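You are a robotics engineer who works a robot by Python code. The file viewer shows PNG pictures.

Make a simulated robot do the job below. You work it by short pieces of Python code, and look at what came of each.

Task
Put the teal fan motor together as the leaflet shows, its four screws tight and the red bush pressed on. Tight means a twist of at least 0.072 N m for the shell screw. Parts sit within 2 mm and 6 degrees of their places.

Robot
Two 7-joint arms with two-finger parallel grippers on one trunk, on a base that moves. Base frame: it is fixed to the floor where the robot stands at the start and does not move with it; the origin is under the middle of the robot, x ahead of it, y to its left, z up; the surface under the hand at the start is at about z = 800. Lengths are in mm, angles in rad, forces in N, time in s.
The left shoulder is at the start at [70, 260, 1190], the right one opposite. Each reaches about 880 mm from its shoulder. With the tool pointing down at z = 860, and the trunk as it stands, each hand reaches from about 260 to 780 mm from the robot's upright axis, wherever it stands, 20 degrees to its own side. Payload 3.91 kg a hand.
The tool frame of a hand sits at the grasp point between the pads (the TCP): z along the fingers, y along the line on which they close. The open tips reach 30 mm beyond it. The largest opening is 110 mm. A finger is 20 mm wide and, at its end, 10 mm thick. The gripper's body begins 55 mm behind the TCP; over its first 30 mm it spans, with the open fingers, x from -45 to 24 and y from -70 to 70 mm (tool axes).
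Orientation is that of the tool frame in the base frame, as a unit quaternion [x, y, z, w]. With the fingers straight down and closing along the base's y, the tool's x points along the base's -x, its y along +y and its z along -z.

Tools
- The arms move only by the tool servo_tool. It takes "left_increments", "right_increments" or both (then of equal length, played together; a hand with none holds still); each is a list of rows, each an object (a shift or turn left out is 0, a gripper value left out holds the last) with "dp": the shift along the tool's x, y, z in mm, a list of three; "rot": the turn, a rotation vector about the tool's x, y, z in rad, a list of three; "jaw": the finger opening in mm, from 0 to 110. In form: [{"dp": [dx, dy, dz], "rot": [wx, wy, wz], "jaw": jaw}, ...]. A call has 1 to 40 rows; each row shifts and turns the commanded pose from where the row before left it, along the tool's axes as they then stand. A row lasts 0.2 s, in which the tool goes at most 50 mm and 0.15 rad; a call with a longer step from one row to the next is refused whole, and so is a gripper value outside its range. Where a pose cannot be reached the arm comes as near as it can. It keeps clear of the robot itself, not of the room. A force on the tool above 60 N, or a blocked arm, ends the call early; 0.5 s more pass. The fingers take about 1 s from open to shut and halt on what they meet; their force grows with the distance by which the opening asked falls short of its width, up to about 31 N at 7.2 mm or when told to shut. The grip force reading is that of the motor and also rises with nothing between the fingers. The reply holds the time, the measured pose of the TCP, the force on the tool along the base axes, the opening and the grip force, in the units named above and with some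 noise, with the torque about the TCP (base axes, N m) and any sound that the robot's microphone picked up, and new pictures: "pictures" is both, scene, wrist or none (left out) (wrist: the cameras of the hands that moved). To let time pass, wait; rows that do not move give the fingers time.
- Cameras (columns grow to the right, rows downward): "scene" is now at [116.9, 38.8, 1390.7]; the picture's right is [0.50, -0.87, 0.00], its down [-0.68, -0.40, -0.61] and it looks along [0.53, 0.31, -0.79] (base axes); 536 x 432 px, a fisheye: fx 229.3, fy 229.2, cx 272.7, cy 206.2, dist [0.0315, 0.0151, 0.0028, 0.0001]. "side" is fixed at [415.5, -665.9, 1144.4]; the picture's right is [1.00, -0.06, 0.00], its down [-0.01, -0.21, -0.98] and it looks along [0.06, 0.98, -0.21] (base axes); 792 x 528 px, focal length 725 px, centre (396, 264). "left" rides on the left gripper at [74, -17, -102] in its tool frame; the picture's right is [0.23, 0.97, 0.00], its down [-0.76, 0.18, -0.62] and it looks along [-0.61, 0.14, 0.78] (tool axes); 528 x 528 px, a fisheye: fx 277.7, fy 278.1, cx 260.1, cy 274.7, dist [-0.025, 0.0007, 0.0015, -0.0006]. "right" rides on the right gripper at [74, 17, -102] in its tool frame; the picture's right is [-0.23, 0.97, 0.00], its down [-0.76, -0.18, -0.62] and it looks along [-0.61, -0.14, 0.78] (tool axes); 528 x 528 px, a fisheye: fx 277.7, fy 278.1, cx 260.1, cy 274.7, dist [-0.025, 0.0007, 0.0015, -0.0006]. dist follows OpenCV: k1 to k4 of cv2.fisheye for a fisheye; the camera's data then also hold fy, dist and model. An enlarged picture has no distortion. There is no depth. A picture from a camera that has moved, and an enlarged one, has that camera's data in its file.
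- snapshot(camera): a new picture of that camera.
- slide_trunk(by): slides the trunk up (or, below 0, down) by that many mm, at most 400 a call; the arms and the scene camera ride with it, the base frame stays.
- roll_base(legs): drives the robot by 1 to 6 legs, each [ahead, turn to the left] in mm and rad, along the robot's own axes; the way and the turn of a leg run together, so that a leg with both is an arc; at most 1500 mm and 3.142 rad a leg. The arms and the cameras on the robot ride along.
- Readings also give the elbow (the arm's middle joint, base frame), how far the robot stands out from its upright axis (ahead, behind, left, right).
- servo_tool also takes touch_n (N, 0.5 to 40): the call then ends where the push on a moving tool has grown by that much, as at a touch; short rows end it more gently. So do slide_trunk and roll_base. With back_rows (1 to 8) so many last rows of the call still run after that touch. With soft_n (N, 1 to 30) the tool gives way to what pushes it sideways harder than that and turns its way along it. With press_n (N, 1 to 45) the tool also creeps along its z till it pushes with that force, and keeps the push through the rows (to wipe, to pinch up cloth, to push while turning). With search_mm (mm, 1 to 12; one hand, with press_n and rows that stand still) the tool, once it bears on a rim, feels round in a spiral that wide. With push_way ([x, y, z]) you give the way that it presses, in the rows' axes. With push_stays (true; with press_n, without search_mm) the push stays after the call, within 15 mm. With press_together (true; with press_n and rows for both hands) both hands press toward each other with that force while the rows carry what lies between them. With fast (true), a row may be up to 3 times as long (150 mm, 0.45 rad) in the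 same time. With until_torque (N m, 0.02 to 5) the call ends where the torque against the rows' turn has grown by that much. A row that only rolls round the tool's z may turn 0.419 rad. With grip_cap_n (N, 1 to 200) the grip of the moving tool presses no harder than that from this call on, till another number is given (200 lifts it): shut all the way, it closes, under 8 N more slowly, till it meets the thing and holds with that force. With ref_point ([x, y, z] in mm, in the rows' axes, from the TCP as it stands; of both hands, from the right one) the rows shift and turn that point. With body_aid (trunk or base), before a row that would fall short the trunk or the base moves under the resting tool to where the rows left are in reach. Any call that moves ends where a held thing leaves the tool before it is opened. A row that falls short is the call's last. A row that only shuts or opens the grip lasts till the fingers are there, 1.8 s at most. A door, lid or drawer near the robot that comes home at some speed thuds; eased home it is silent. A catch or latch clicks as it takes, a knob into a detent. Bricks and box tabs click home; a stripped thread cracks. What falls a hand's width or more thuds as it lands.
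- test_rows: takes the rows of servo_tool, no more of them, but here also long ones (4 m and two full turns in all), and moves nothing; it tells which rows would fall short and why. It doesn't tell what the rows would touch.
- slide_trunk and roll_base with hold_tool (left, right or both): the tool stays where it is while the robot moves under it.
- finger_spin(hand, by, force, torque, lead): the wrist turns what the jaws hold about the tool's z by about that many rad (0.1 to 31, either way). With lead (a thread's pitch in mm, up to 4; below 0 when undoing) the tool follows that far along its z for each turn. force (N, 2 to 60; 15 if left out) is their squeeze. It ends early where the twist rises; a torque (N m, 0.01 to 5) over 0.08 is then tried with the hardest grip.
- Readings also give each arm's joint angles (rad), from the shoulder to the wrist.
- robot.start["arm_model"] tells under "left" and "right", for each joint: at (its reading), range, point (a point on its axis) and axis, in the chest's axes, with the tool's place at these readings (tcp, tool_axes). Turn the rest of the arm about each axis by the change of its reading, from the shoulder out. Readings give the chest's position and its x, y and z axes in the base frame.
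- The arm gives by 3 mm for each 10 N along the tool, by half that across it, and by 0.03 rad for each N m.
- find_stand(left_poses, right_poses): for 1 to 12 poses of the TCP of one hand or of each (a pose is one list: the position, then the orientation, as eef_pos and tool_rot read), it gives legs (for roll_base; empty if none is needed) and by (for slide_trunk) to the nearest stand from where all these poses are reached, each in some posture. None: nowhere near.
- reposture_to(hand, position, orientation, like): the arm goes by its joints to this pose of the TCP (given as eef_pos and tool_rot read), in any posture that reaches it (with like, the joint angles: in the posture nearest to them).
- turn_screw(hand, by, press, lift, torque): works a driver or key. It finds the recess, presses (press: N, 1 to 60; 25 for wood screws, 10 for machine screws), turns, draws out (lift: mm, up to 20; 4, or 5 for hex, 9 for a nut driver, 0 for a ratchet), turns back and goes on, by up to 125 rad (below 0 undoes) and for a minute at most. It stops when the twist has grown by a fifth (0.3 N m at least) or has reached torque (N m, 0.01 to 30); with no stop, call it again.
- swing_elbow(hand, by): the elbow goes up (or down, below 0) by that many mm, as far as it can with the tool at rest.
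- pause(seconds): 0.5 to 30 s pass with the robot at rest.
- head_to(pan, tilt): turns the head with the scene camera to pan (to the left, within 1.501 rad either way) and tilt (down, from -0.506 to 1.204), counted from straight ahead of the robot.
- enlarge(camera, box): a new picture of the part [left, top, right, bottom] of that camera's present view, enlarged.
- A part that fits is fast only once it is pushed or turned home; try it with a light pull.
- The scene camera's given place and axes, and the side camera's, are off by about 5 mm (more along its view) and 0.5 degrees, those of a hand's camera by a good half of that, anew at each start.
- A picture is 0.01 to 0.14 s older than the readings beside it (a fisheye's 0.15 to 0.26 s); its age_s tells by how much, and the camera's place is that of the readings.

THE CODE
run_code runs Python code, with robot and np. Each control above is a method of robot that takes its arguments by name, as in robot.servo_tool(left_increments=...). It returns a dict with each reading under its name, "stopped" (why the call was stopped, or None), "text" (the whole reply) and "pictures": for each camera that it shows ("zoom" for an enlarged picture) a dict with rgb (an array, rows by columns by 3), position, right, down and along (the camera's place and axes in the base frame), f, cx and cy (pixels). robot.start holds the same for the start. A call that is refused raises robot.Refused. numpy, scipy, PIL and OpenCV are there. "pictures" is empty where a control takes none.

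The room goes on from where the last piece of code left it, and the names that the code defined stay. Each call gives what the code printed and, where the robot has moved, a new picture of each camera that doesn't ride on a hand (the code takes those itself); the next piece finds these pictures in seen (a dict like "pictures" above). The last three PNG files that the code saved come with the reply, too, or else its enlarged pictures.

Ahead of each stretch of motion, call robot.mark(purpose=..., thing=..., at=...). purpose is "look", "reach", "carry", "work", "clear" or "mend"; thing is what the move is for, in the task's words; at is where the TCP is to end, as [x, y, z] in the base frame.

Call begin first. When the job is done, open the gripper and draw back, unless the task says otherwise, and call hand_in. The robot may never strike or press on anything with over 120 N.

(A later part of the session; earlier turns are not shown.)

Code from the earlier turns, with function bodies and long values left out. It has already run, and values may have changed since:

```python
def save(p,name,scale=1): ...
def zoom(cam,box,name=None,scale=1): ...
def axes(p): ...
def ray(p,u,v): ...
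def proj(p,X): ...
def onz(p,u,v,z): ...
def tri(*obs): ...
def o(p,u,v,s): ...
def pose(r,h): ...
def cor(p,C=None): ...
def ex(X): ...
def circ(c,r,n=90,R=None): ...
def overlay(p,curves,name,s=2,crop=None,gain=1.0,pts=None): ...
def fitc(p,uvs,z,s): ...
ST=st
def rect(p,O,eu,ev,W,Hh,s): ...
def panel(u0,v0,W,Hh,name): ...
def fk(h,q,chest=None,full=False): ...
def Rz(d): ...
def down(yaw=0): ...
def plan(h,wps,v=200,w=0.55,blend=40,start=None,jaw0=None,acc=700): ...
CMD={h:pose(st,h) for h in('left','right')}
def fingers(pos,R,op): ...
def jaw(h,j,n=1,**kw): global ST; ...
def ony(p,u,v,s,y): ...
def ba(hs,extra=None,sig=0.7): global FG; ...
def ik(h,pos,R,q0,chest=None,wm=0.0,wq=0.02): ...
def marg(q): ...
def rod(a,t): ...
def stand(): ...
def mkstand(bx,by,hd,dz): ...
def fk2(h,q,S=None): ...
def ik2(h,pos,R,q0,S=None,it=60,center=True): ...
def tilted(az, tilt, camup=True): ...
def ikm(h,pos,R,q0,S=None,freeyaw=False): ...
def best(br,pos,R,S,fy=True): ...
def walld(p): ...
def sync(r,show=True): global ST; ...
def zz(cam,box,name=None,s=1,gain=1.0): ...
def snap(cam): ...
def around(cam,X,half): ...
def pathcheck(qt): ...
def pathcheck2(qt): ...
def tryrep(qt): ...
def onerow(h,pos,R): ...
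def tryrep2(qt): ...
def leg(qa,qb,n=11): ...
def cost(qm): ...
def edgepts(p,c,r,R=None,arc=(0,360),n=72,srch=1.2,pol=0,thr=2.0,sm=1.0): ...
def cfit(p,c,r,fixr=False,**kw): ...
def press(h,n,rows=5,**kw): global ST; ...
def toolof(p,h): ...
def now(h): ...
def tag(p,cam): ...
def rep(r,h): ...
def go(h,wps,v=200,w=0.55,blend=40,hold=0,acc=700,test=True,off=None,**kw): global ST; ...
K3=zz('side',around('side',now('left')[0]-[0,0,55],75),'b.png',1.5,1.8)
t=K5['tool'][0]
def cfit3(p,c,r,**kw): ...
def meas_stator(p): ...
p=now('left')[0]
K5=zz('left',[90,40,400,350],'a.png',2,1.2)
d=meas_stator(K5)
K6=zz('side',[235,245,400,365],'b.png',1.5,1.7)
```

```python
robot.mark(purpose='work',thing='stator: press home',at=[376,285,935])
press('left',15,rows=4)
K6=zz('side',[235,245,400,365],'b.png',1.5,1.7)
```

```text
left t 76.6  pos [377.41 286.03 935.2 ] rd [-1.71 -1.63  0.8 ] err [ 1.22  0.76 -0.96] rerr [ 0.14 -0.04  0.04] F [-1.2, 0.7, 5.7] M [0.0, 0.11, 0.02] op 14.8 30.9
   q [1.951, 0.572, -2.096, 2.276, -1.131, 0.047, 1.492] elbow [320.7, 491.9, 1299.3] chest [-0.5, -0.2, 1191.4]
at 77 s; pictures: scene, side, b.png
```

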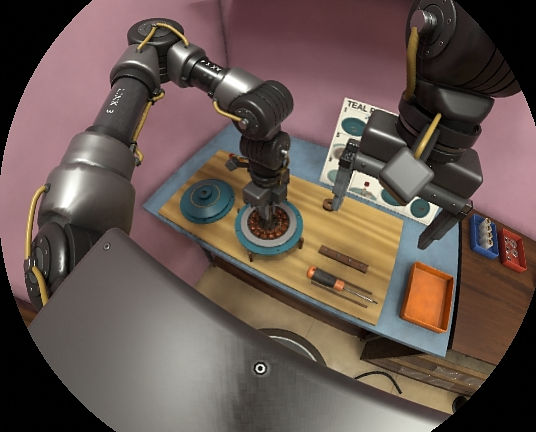

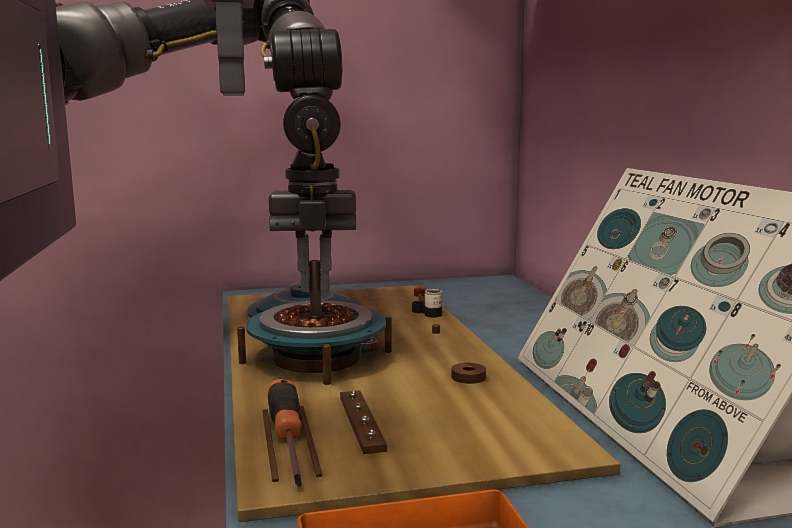

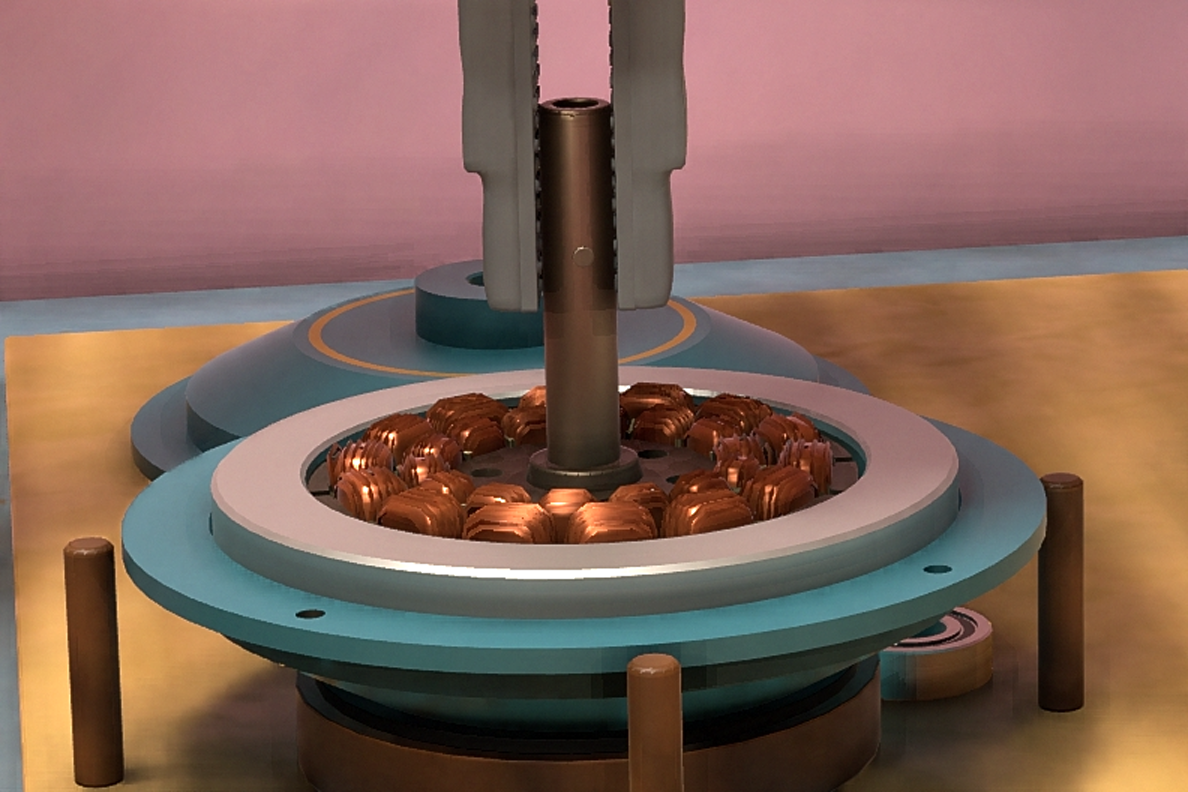

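```python
robot.mark(purpose='clear',thing='stator',at=[377,290,995])
CMD['left']=(CMD['left'][0],down(-90))
jaw('left',36)
robot.mark(purpose='reach',thing='brass spacer',at=[555.5,563.3,845])
go('left',[([378,288,1005],None,36),([545,545,960],None,38),([555.5,563.3,925],None,38),([555.5,563.3,878],None,38)],v=240,blend=35)
M1=zz('left',around('left',[555,563,822],90),'a.png',2,1.3)
M2=zz('side',around('side',[555,563,835],44),'b.png',1.5,1.8)
print(cfit(M1,[555.5,563.3,824.7],10.5,srch=2))
```

```text
left t 77.7  pos [378.13 284.93 935.2 ] rd [-0.73  0.77  1.  ] err [ 2.43  0.53 -0.8 ] rerr [-0.21  0.2  -0.  ] F [1.2, -0.5, -0.4] M [0.05, -0.01, 0.01] op 35.4 0.0
   q [1.95, 0.574, -2.094, 2.274, -1.133, 0.051, 1.489] elbow [321.4, 490.3, 1300.1] chest [-0.3, 0.2, 1191.9]
left t 80.6  pos [552.23 562.   871.72] rd [-1.63  1.    2.18] err [-3.27 -1.3  -6.28] rerr [0.21 0.04 0.08] F [0.5, -0.5, 0.3] M [0.0, 0.0, 0.01] op 37.7 0.0
   q [1.693, 0.628, -2.218, 0.93, -1.148, 0.412, 0.222] elbow [323.1, 509.7, 1209.7] chest [1.2, 0.1, 1188.0]
(array([556.61, 564.19, 824.7 ]), 11.1, 72, 0.01)
at 81 s; pictures: scene, side, a.png, b.png
```

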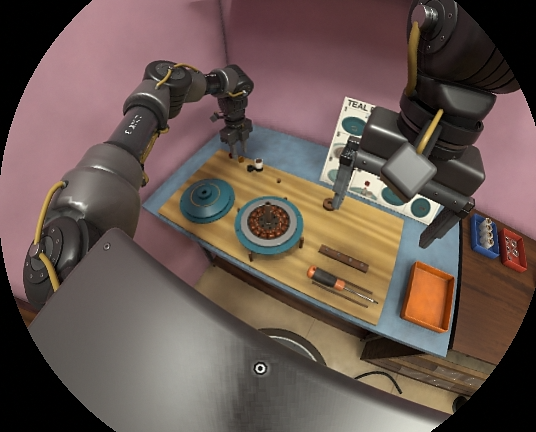

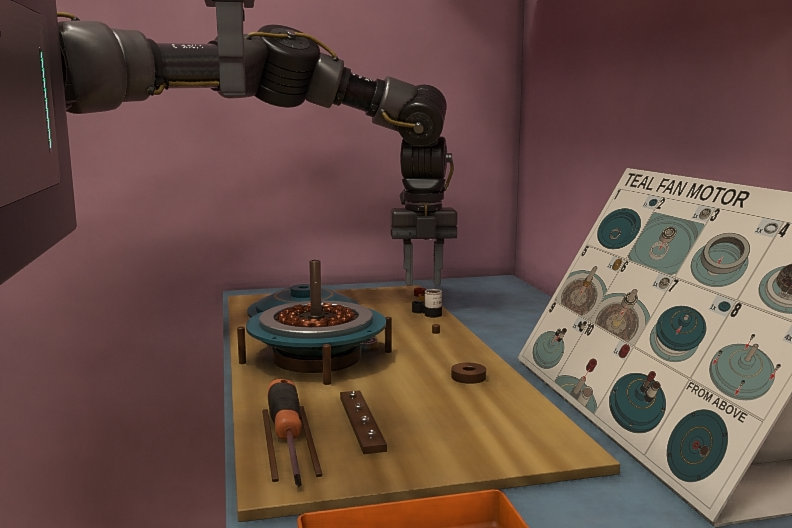

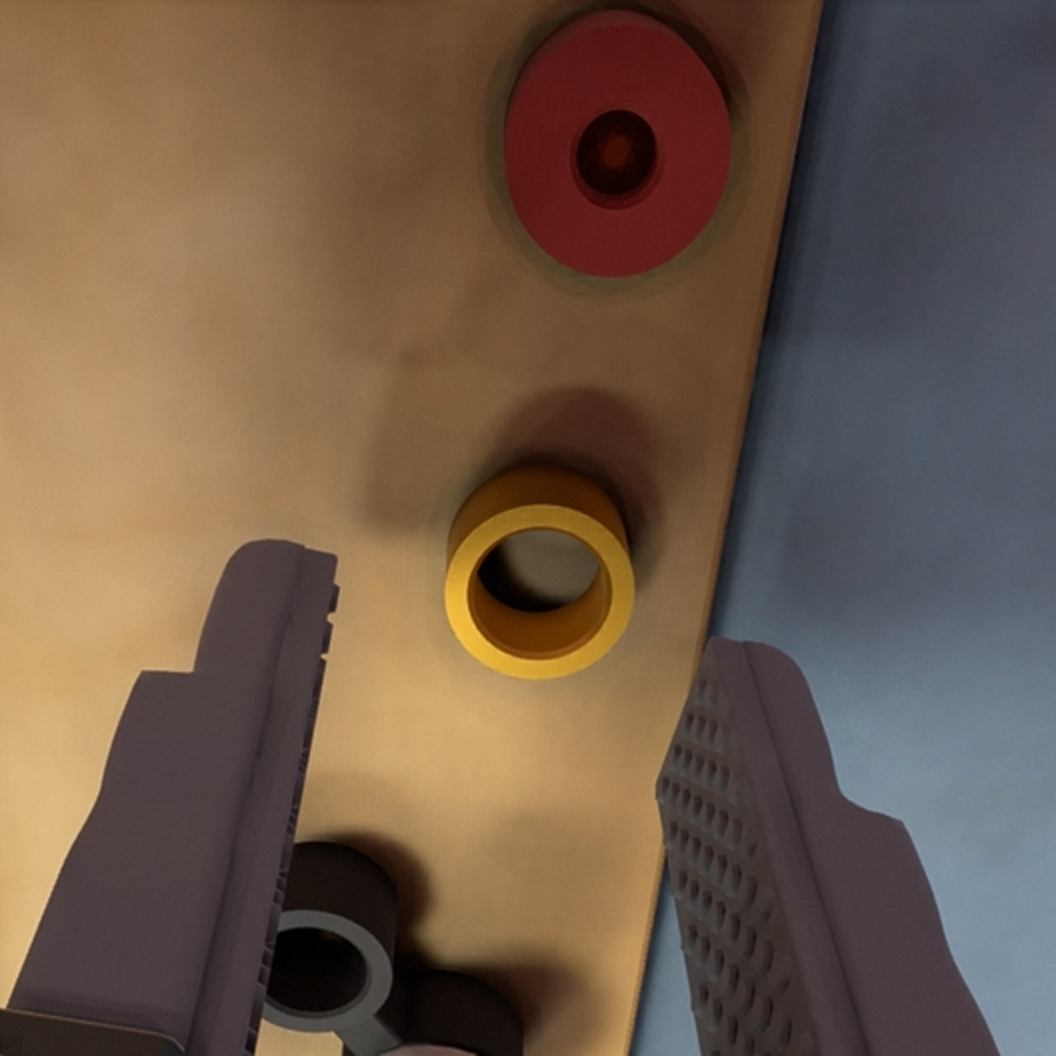

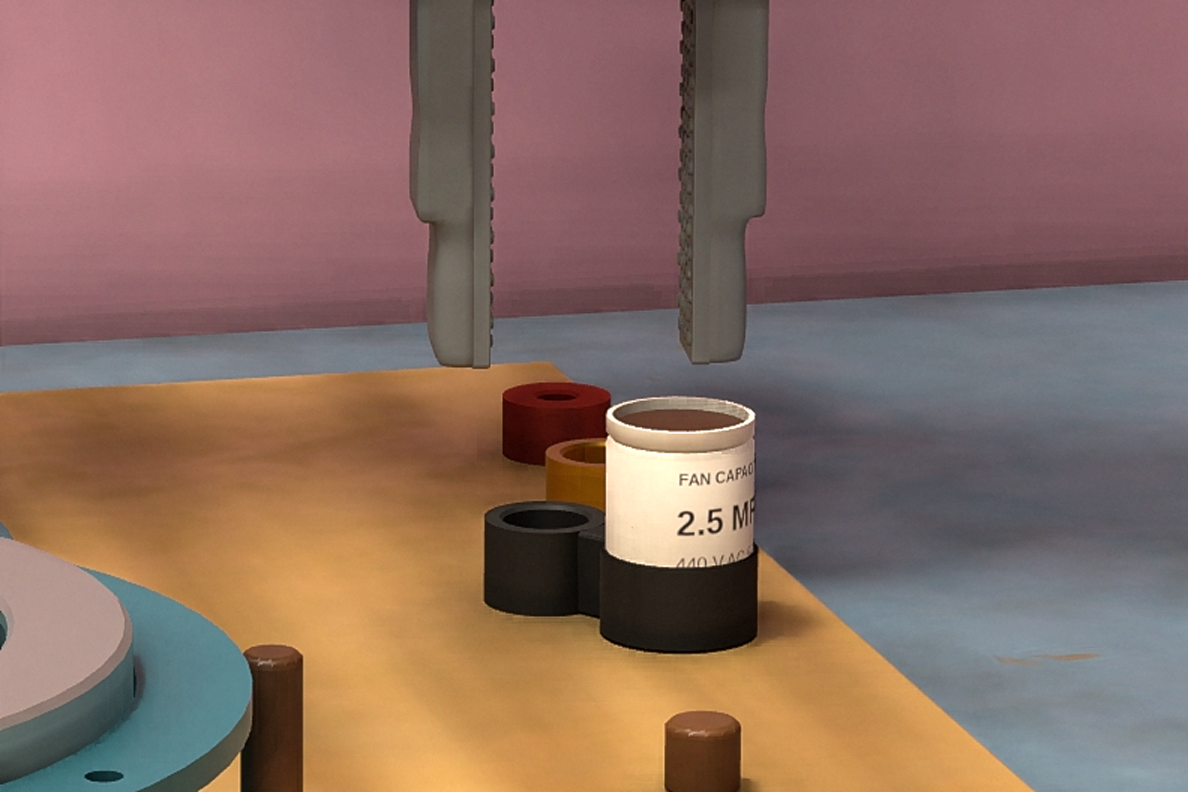

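```python
t=M1['tool'][0];print(t,ony(M2,489,367,1.5,t[1]-10),ony(M2,693,363,1.5,t[1]-10))
print('spacer top',tri(o(cor(M1),540,592,2),o(cor(M2),601,452,1.5)),'red',tri(o(cor(M1),617,157,2),o(cor(M2),556,396,1.5)),cfit(M1,[552,610,824],11,srch=2))
go('left',[([556.2,563.8,855],None,36),([556.2,563.8,845],None,34)],v=70)
M3=zz('left',around('left',[555,563,822],70),'a.png',1.5,1.3)
t=M3['tool'][0];c=cfit3(M3,[556.5,564,824.7],11.0,srch=2);print(c,c[0]-t)
```

```text
[552.23 562.   871.72] [531.69 552.   844.55] [571.35 552.   844.64]
spacer top (array([555.82, 564.44, 824.1 ]), array([0.86, 0.86])) red (array([551.63, 610.42, 824.  ]), array([0.78, 0.78])) (array([552.41, 610.41, 824.  ]), 10.98, 66, 0.04)
left t 82.1  pos [556.67 566.2  847.25] rd [-2.07  0.2   0.95] err [0.47 2.4  2.25] rerr [ 0.15 -0.13  0.11] F [-0.1, -0.5, -0.6] M [0.0, -0.03, -0.01] op 33.4 0.2
   q [1.63, 0.597, -2.227, 0.846, -1.107, 0.433, 0.201] elbow [330.1, 503.9, 1186.2] chest [1.1, 0.4, 1187.9]
(array([556.41, 565.93, 828.01]), 72, 0.01) [ -0.26  -0.27 -19.24]
at 82 s; pictures: scene, side, a.png
```

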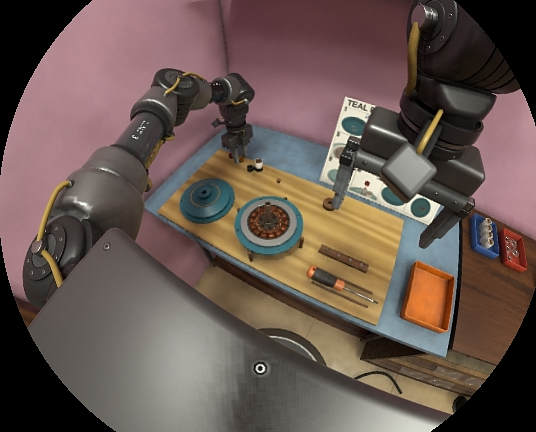

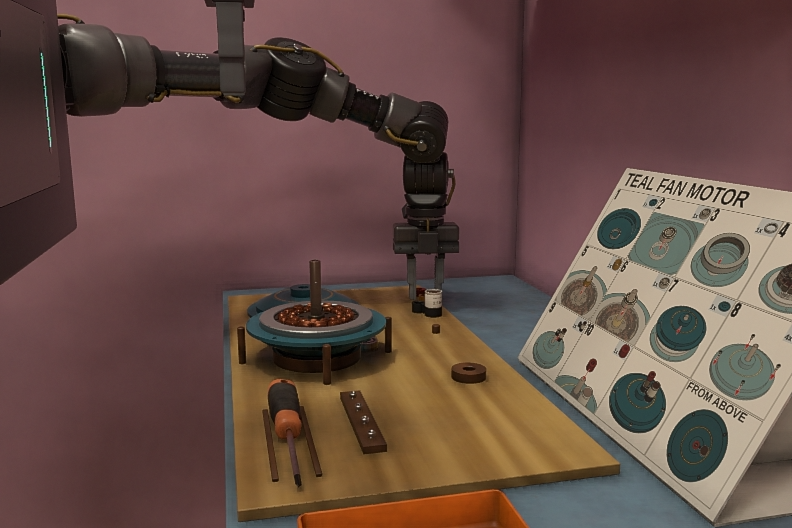

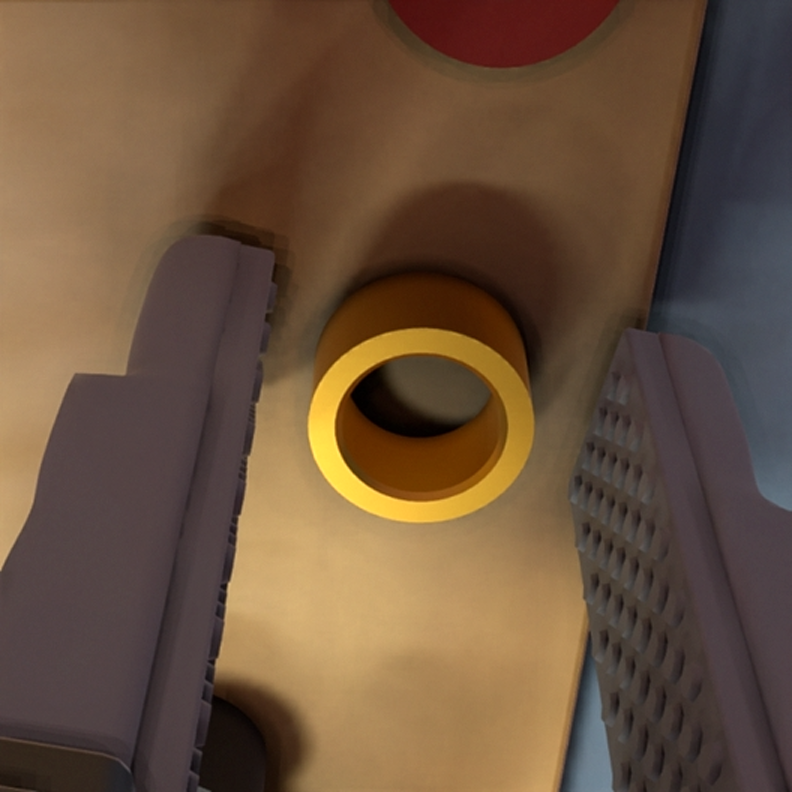

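```python
jaw('left',0)
p=now('left')[0]
robot.mark(purpose='carry',thing='brass spacer',at=[377,285,902])
go('left',[([p[0]-3,p[1],935],None),([380,290,1020],None),([377,285,985],None)],v=220,blend=40)
N1=zz('left',around('left',now('left')[0]-[0,0,32],50),'a.png',2,1.3)
N2=zz('side',around('side',[377,285,945],44),'b.png',1.5,1.8)
```

```text
left t 83.3  pos [556.73 566.29 847.15] rd [-2.03  0.11  0.95] err [0.53 2.49 2.15] rerr [ 0.14 -0.11  0.1 ] F [-0.2, 0.5, 0.1] M [0.0, 0.0, -0.01] op 21.1 30.6
   q [1.628, 0.597, -2.229, 0.843, -1.107, 0.435, 0.199] elbow [330.1, 503.9, 1186.2] chest [1.1, 0.2, 1187.9]
left t 86.4  pos [378.46 287.11 983.25] rd [-0.06 -1.11 -0.05] err [ 1.46  2.11 -1.75] rerr [ 0.28 -0.01  0.03] F [-0.6, -0.4, -0.4] M [-0.02, -0.01, -0.02] op 21.1 30.6
   q [2.051, 0.593, -2.03, 2.292, -1.183, 0.18, 1.506] elbow [304.2, 493.9, 1332.1] chest [0.9, -0.2, 1192.0]
at 86 s; pictures: scene, side, a.png, b.png
```

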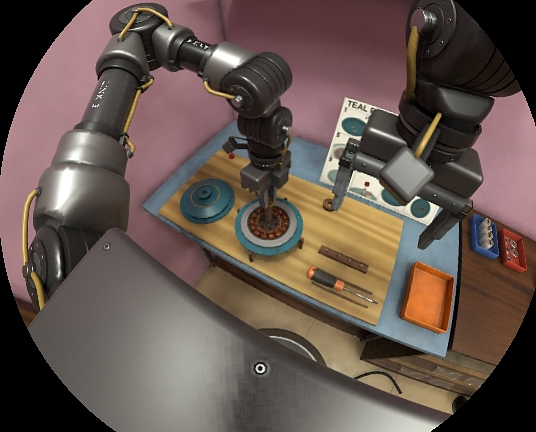

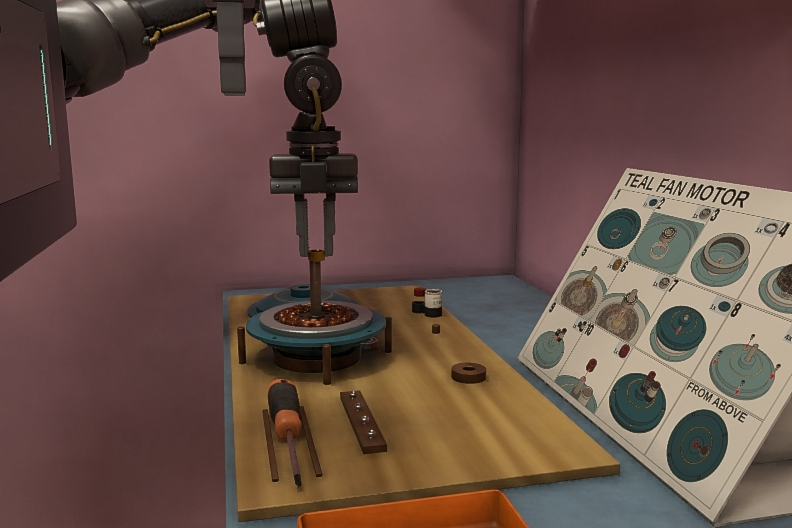

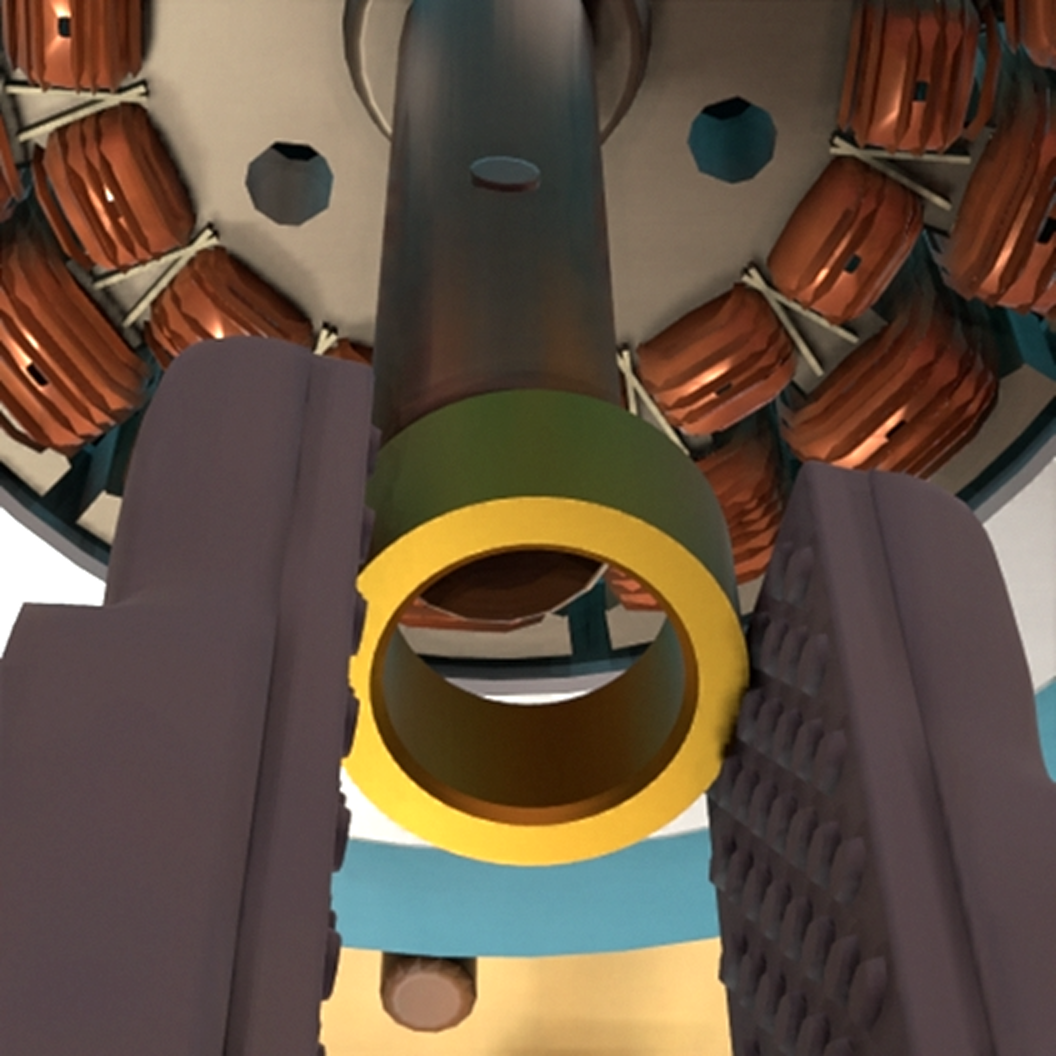

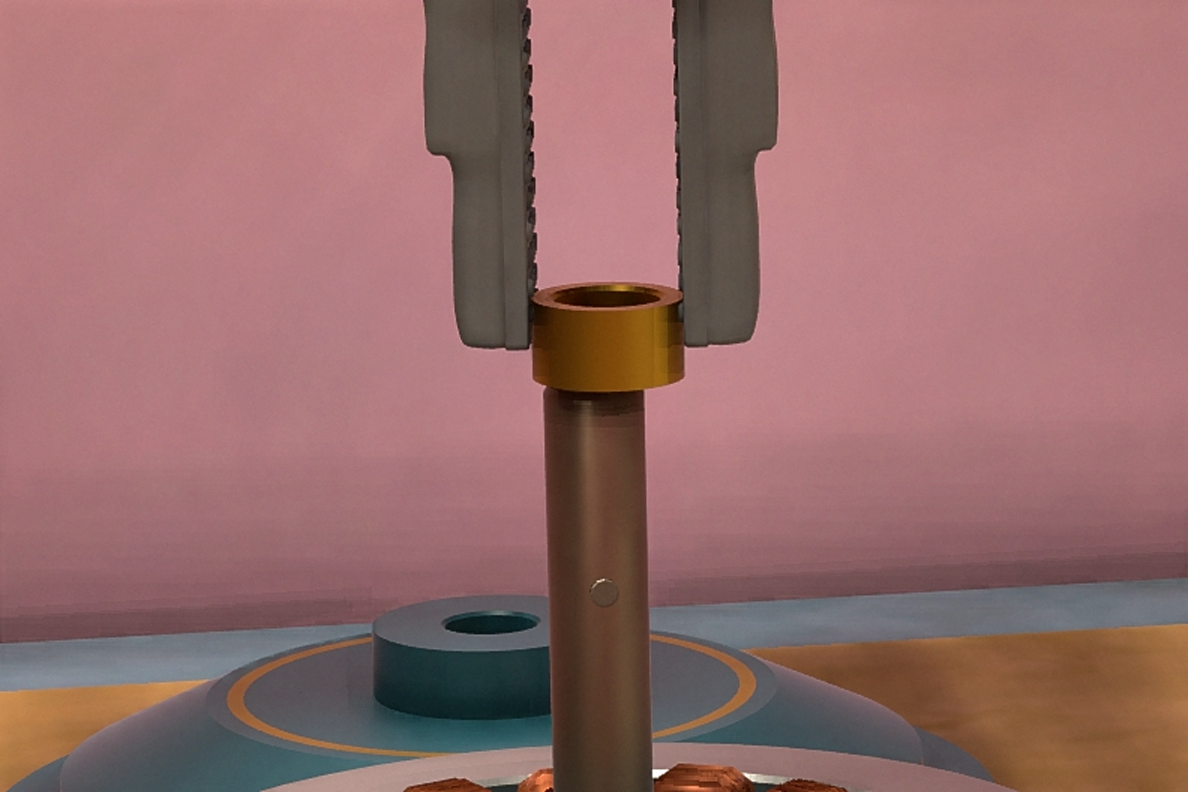

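```python
N3=zz('left',[90,40,400,350])
sh=cfit3(N3,[377,286,863],94.5,srch=2.5,arc=(-10,190));print('shell',sh)
t=N1['tool'][0];sp=cfit3(N1,[t[0]+.3,t[1]-.3,t[2]-20],11.0,srch=1.0,arc=(30,150),pol=-1),cfit3(N1,[t[0]+.3,t[1]-.3,t[2]-20],11.0,srch=.8,pol=-1);print('spacer',t,sp)
print('side spacer top',ony(N2,608,297,1.5,287),'bottom',ony(N2,609,391,1.5,287-11),'edges',ony(N2,532,340,1.5,287),ony(N2,684,340,1.5,287),'shaft',ony(N2,544,400,1.5,285),ony(N2,644,400,1.5,285))
print('K6 shaft top',ony(K6,575,104,1.5,285))
dz=sh[0][2]-863
for zt_ in (945.5,946.5): print(fitc(N1,[(425,599),(470,615),(510,619),(560,604),(603,565)],zt_+dz,2))
overlay(N1,[circ([sh[0][0],sh[0][1],946+dz],6.8),circ([sh[0][0],sh[0][1],944.8+dz],7.5),circ(sp[1][0],11),circ(sp[1][0]-[0,0,12.5],11)],'a.png',2,gain=1.3)
```

```text
shell (array([376.64, 286.87, 862.24]), 72, 0.04)
spacer [378.46 287.11 983.25] ((array([378.51, 286.29, 963.91]), 72, 0.01), (array([378.51, 286.23, 963.8 ]), 54, 0.02))
side spacer top [378.19 287.   959.71] bottom [378.45 276.   947.76] edges [366.82 287.   953.38] [389.27 287.   953.04] shaft [368.46 285.   944.67] [383.22 285.   944.44]
K6 shaft top [375.37 285.   946.88]
(array([376.65, 285.91]), np.float64(7.013522104319483), np.float64(0.08599388568920041))
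(array([376.53, 286.42]), np.float64(6.96370911030015), np.float64(0.08538312079912913))
at 86 s; pictures: a.png
```

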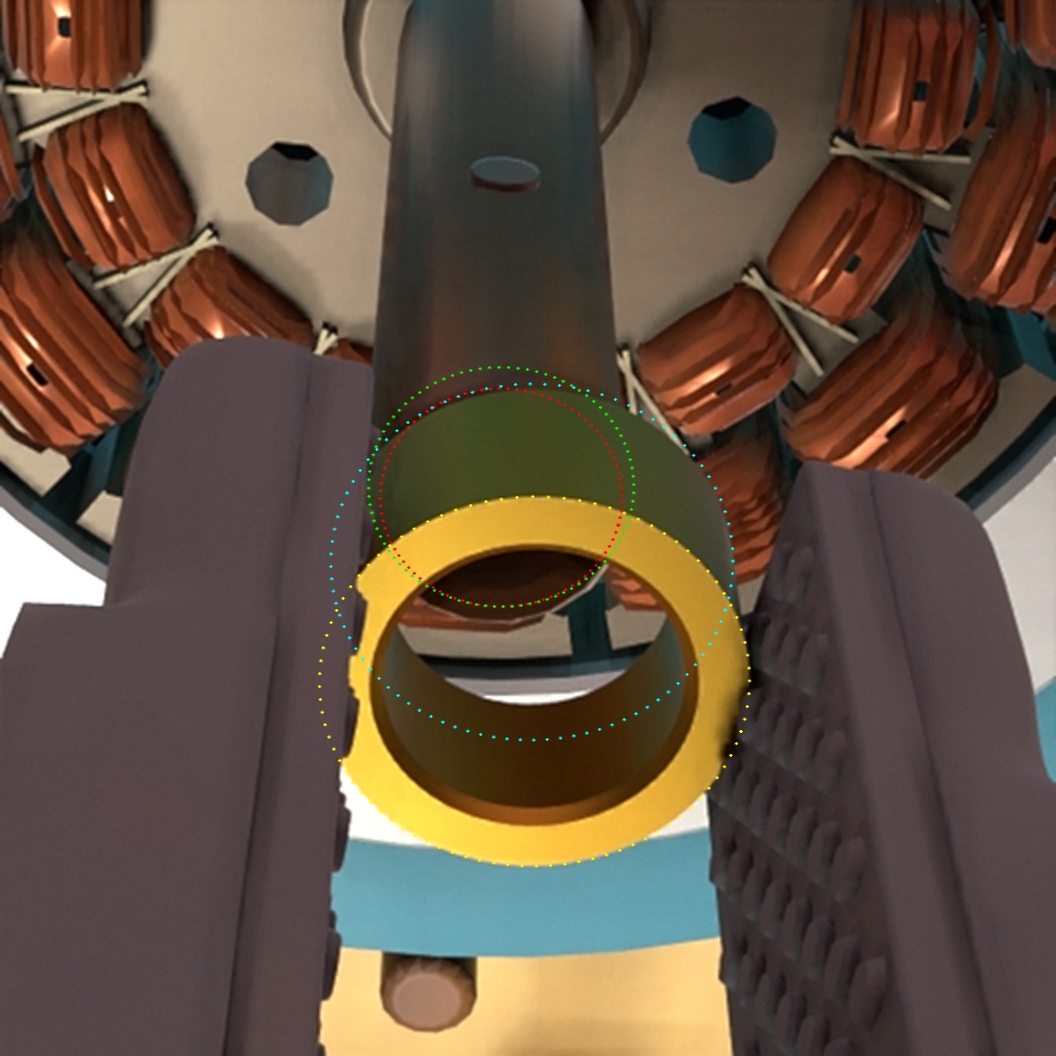

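```python
def rel(h,d,R=None,**kw):
    return go(h,[(now(h)[0]+np.array(d,float),R)],**kw)
rel('left',[-2.4,2.8,0.3],v=15)
N1=zz('left',around('left',now('left')[0]-[0,0,32],50),'a.png',2,1.3)
N2=zz('side',around('side',[377,285,945],44),'b.png',1.5,1.8)
N3=zz('left',[90,40,400,350]);sh=cfit3(N3,[377,286,863],94.5,srch=2.5,arc=(-10,190));t=N1['tool'][0]
sp=cfit3(N1,[t[0]+.6,t[1]-3,t[2]-23],11.33,srch=1.0,arc=(30,150),pol=-1);print(sh,sp,sp[0]-sh[0])
```

```text
left t 87.1  pos [376.62 287.8  985.54] rd [-1.42 -0.2  -1.94] err [ 0.57 -2.11  2.  ] rerr [ 0.14 -0.09  0.13] F [-0.2, 0.4, -0.3] M [-0.03, -0.01, 0.0] op 21.1 31.2
   q [2.054, 0.599, -2.03, 2.302, -1.185, 0.18, 1.51] elbow [302.2, 495.5, 1331.3] chest [1.0, -0.0, 1192.0]
(array([376.93, 287.15, 864.65]), 71, 0.04) (array([377.28, 284.75, 962.54]), 71, 0.01) [ 0.35 -2.4  97.89]
at 87 s; pictures: scene, side, a.png, b.png
```

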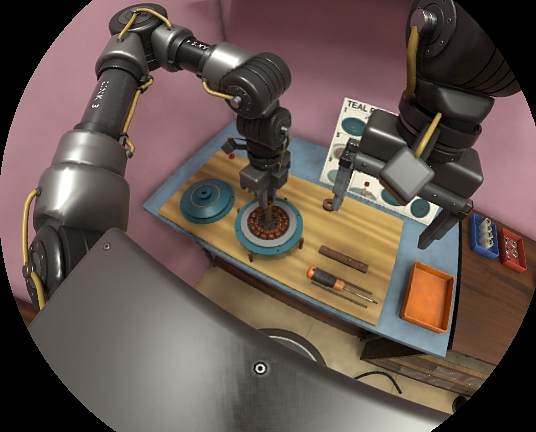

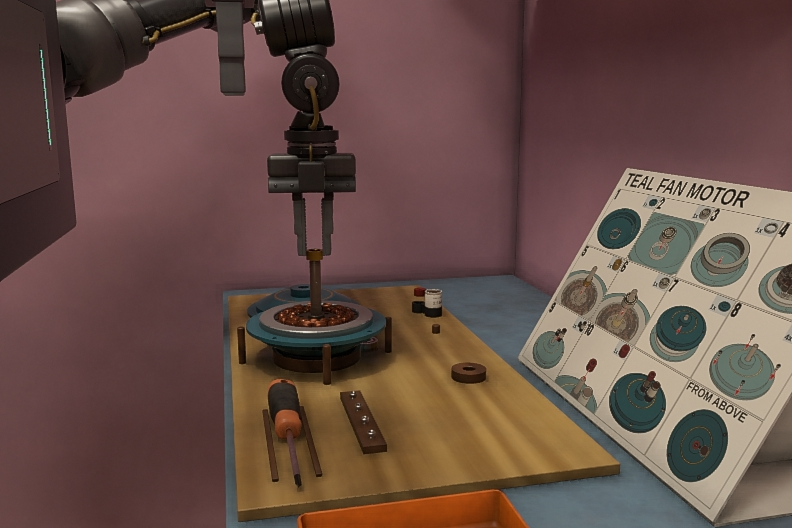

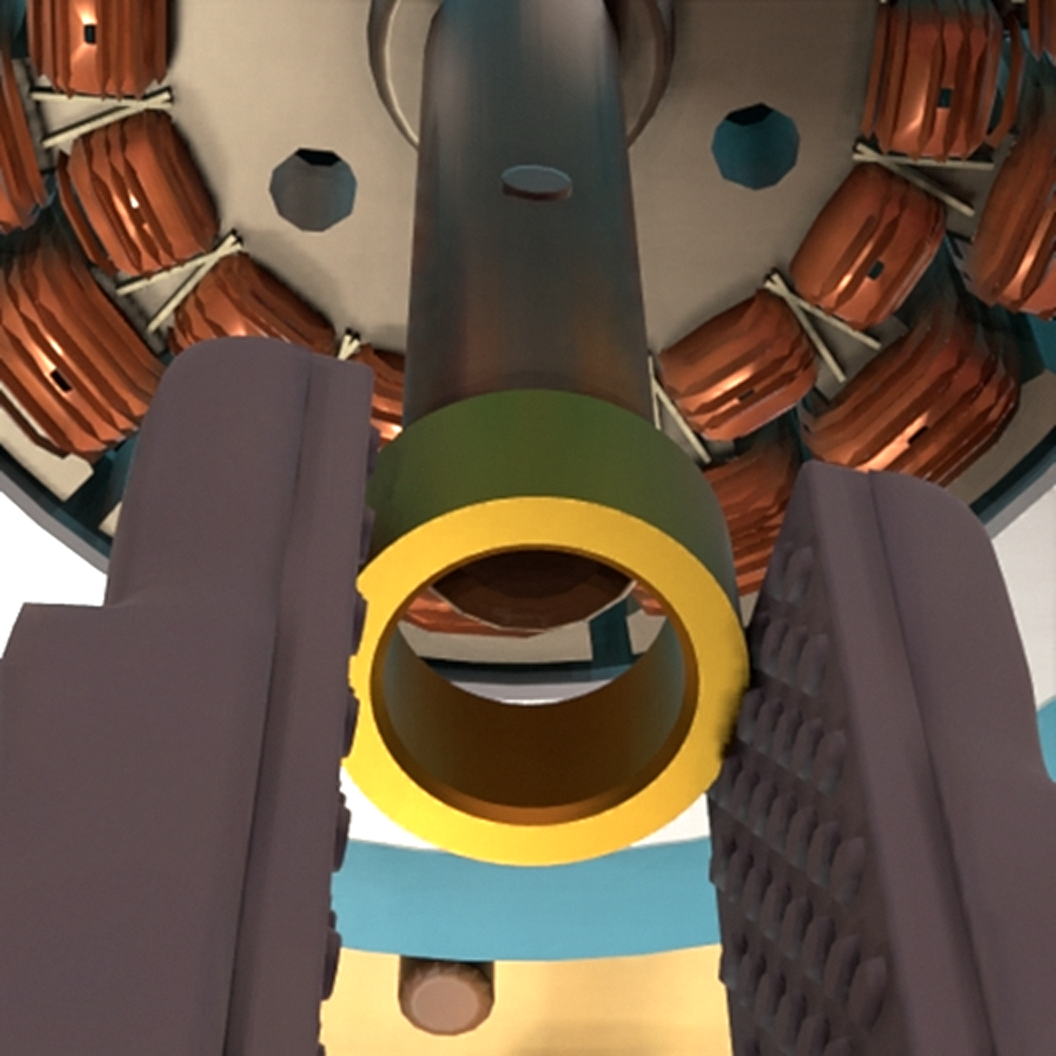

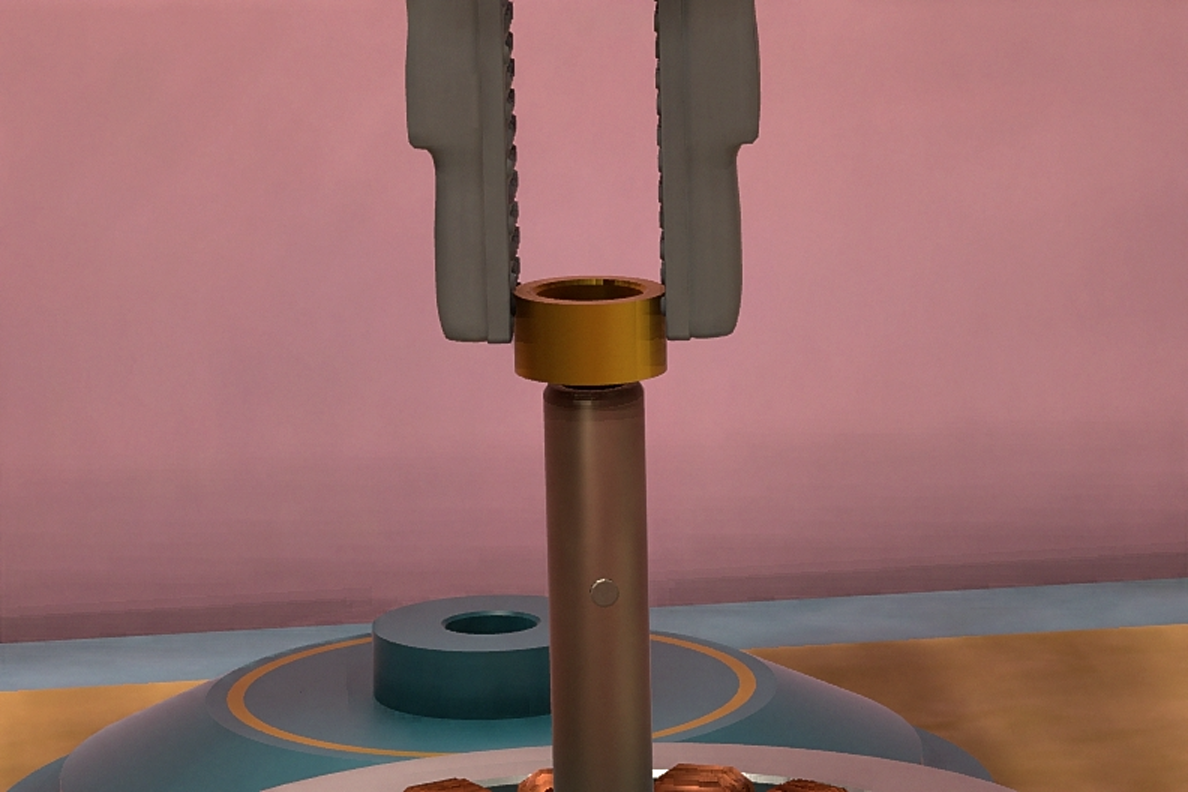

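```python
def wait(h='left',s=0.5):
    global ST
    ST=robot.pause(seconds=s);rep(ST,h)
wait()
N1=zz('left',around('left',now('left')[0]-[0,0,32],50),'a.png',2,1.3)
N2=zz('side',around('side',[377,285,945],44),'b.png',1.5,1.8)
N3=zz('left',[90,40,400,350]);sh=cfit3(N3,[377,286,863],94.5,srch=2.5,arc=(-10,190));t=N1['tool'][0]
sp=cfit3(N1,[t[0]+.6,t[1]-3,t[2]-23],11.33,srch=1.0,arc=(30,150),pol=-1);print(sh,sp,sp[0]-sh[0])
```

```text
left t 87.6  pos [376.77 287.72 985.52] rd [-1.47 -0.12 -1.92] err [ 0.72 -2.2   1.98] rerr [ 0.16 -0.07  0.11] F [-0.3, 0.9, 0.0] M [-0.05, 0.02, 0.0] op 21.1 30.9
   q [2.054, 0.599, -2.03, 2.302, -1.185, 0.18, 1.51] elbow [301.4, 495.6, 1331.9] chest [1.1, -0.0, 1192.0]
(array([377.71, 286.43, 864.11]), 71, 0.04) (array([377.41, 284.74, 962.63]), 71, 0.01) [-0.3  -1.69 98.52]
at 88 s; pictures: scene, side, a.png, b.png
```

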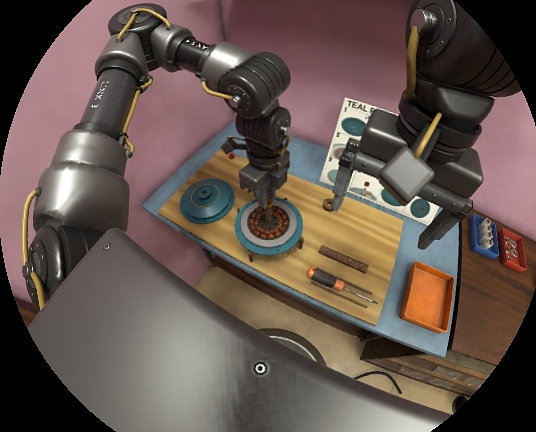

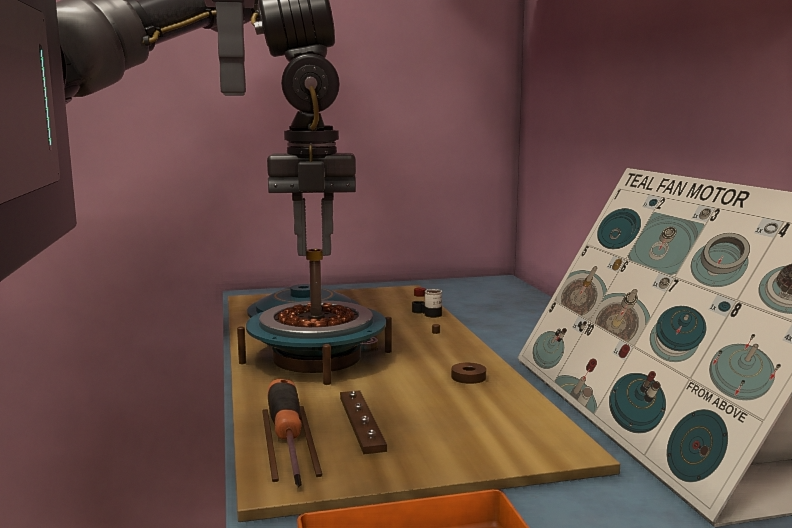

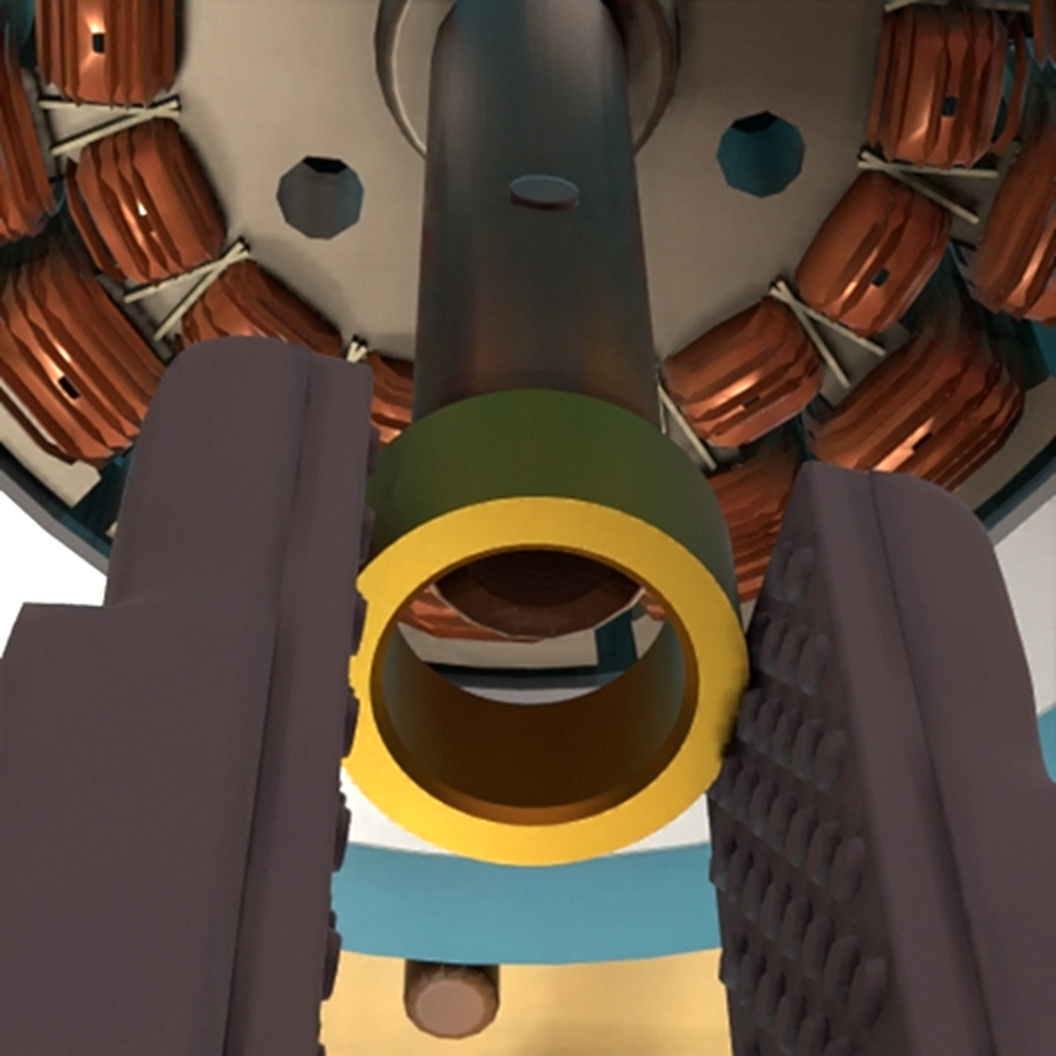

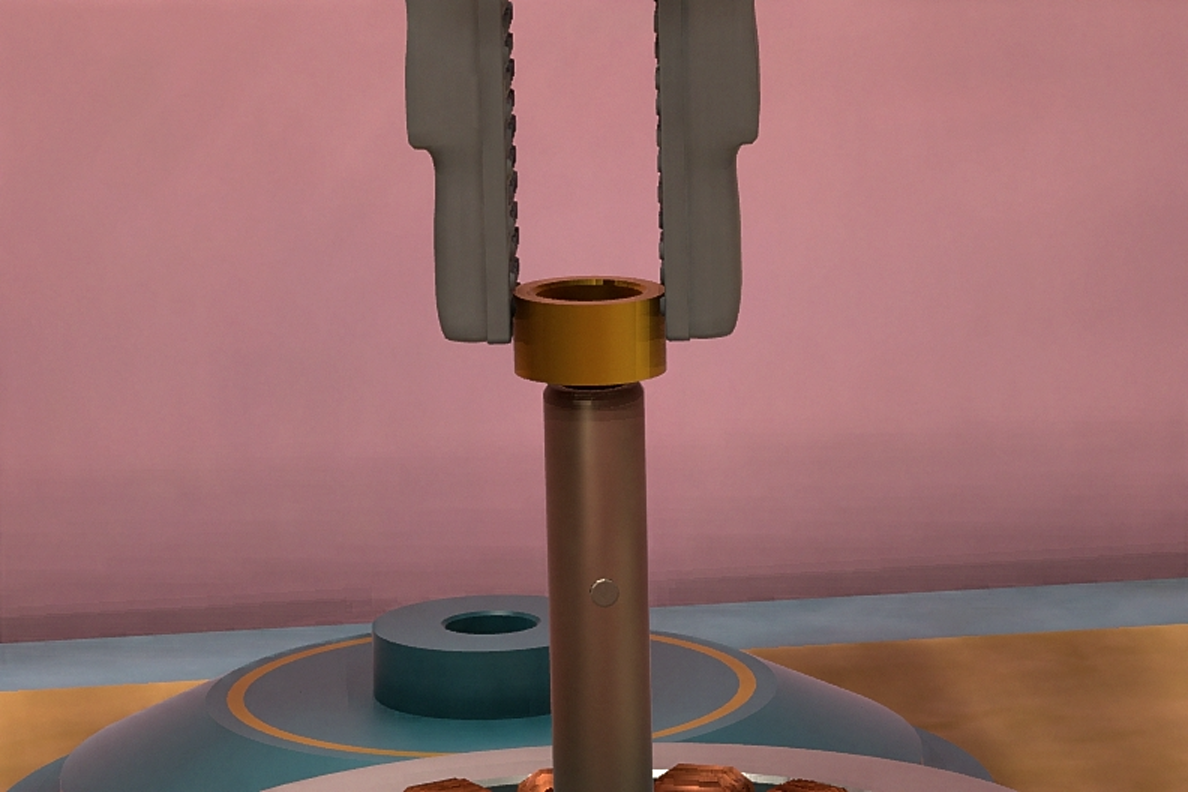

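```python
p=now('left')[0]
go('left',[(p+[.3,1.2,-.5],None),(p+[.3,1.2,-14],None)],v=12,blend=.5,touch_n=3)
if not ST['stopped']:
    p=now('left')[0];go('left',[([p[0],p[1],899],None)],v=25,touch_n=5)
N2=zz('side',around('side',[377,285,905],48),'b.png',1.5,1.8)
```

```text
left t 89.4  pos [376.02 287.41 970.25] rd [-0.12 -0.51  0.15] err [-1.05 -1.5  -1.28] rerr [ 0.22 -0.1   0.03] F [0.4, 0.2, 0.6] M [0.05, 0.0, -0.03] op 21.1 30.9
   q [2.019, 0.595, -2.039, 2.3, -1.18, 0.14, 1.51] elbow [307.1, 494.2, 1322.0] chest [1.2, 0.3, 1192.0]
left t 92.9 STOP pos [376.6  287.46 906.62] rd [-1.7   1.54  1.68] err [0.58 0.05 7.62] rerr [ 0.07 -0.03  0.11] F [0.8, 0.7, 0.5] M [0.02, 0.01, -0.01] op 21.1 30.8
   q [1.876, 0.576, -2.1, 2.255, -1.136, -0.021, 1.47] elbow [328.1, 495.6, 1273.0] chest [-0.6, 0.4, 1188.9]
   >> stopped in row 15 (left hand): the force on the tool changed by as much as was asked; the commanded pose now lies on the row's line, as far along as the tool got
at 93 s; pictures: scene, side, b.png
```

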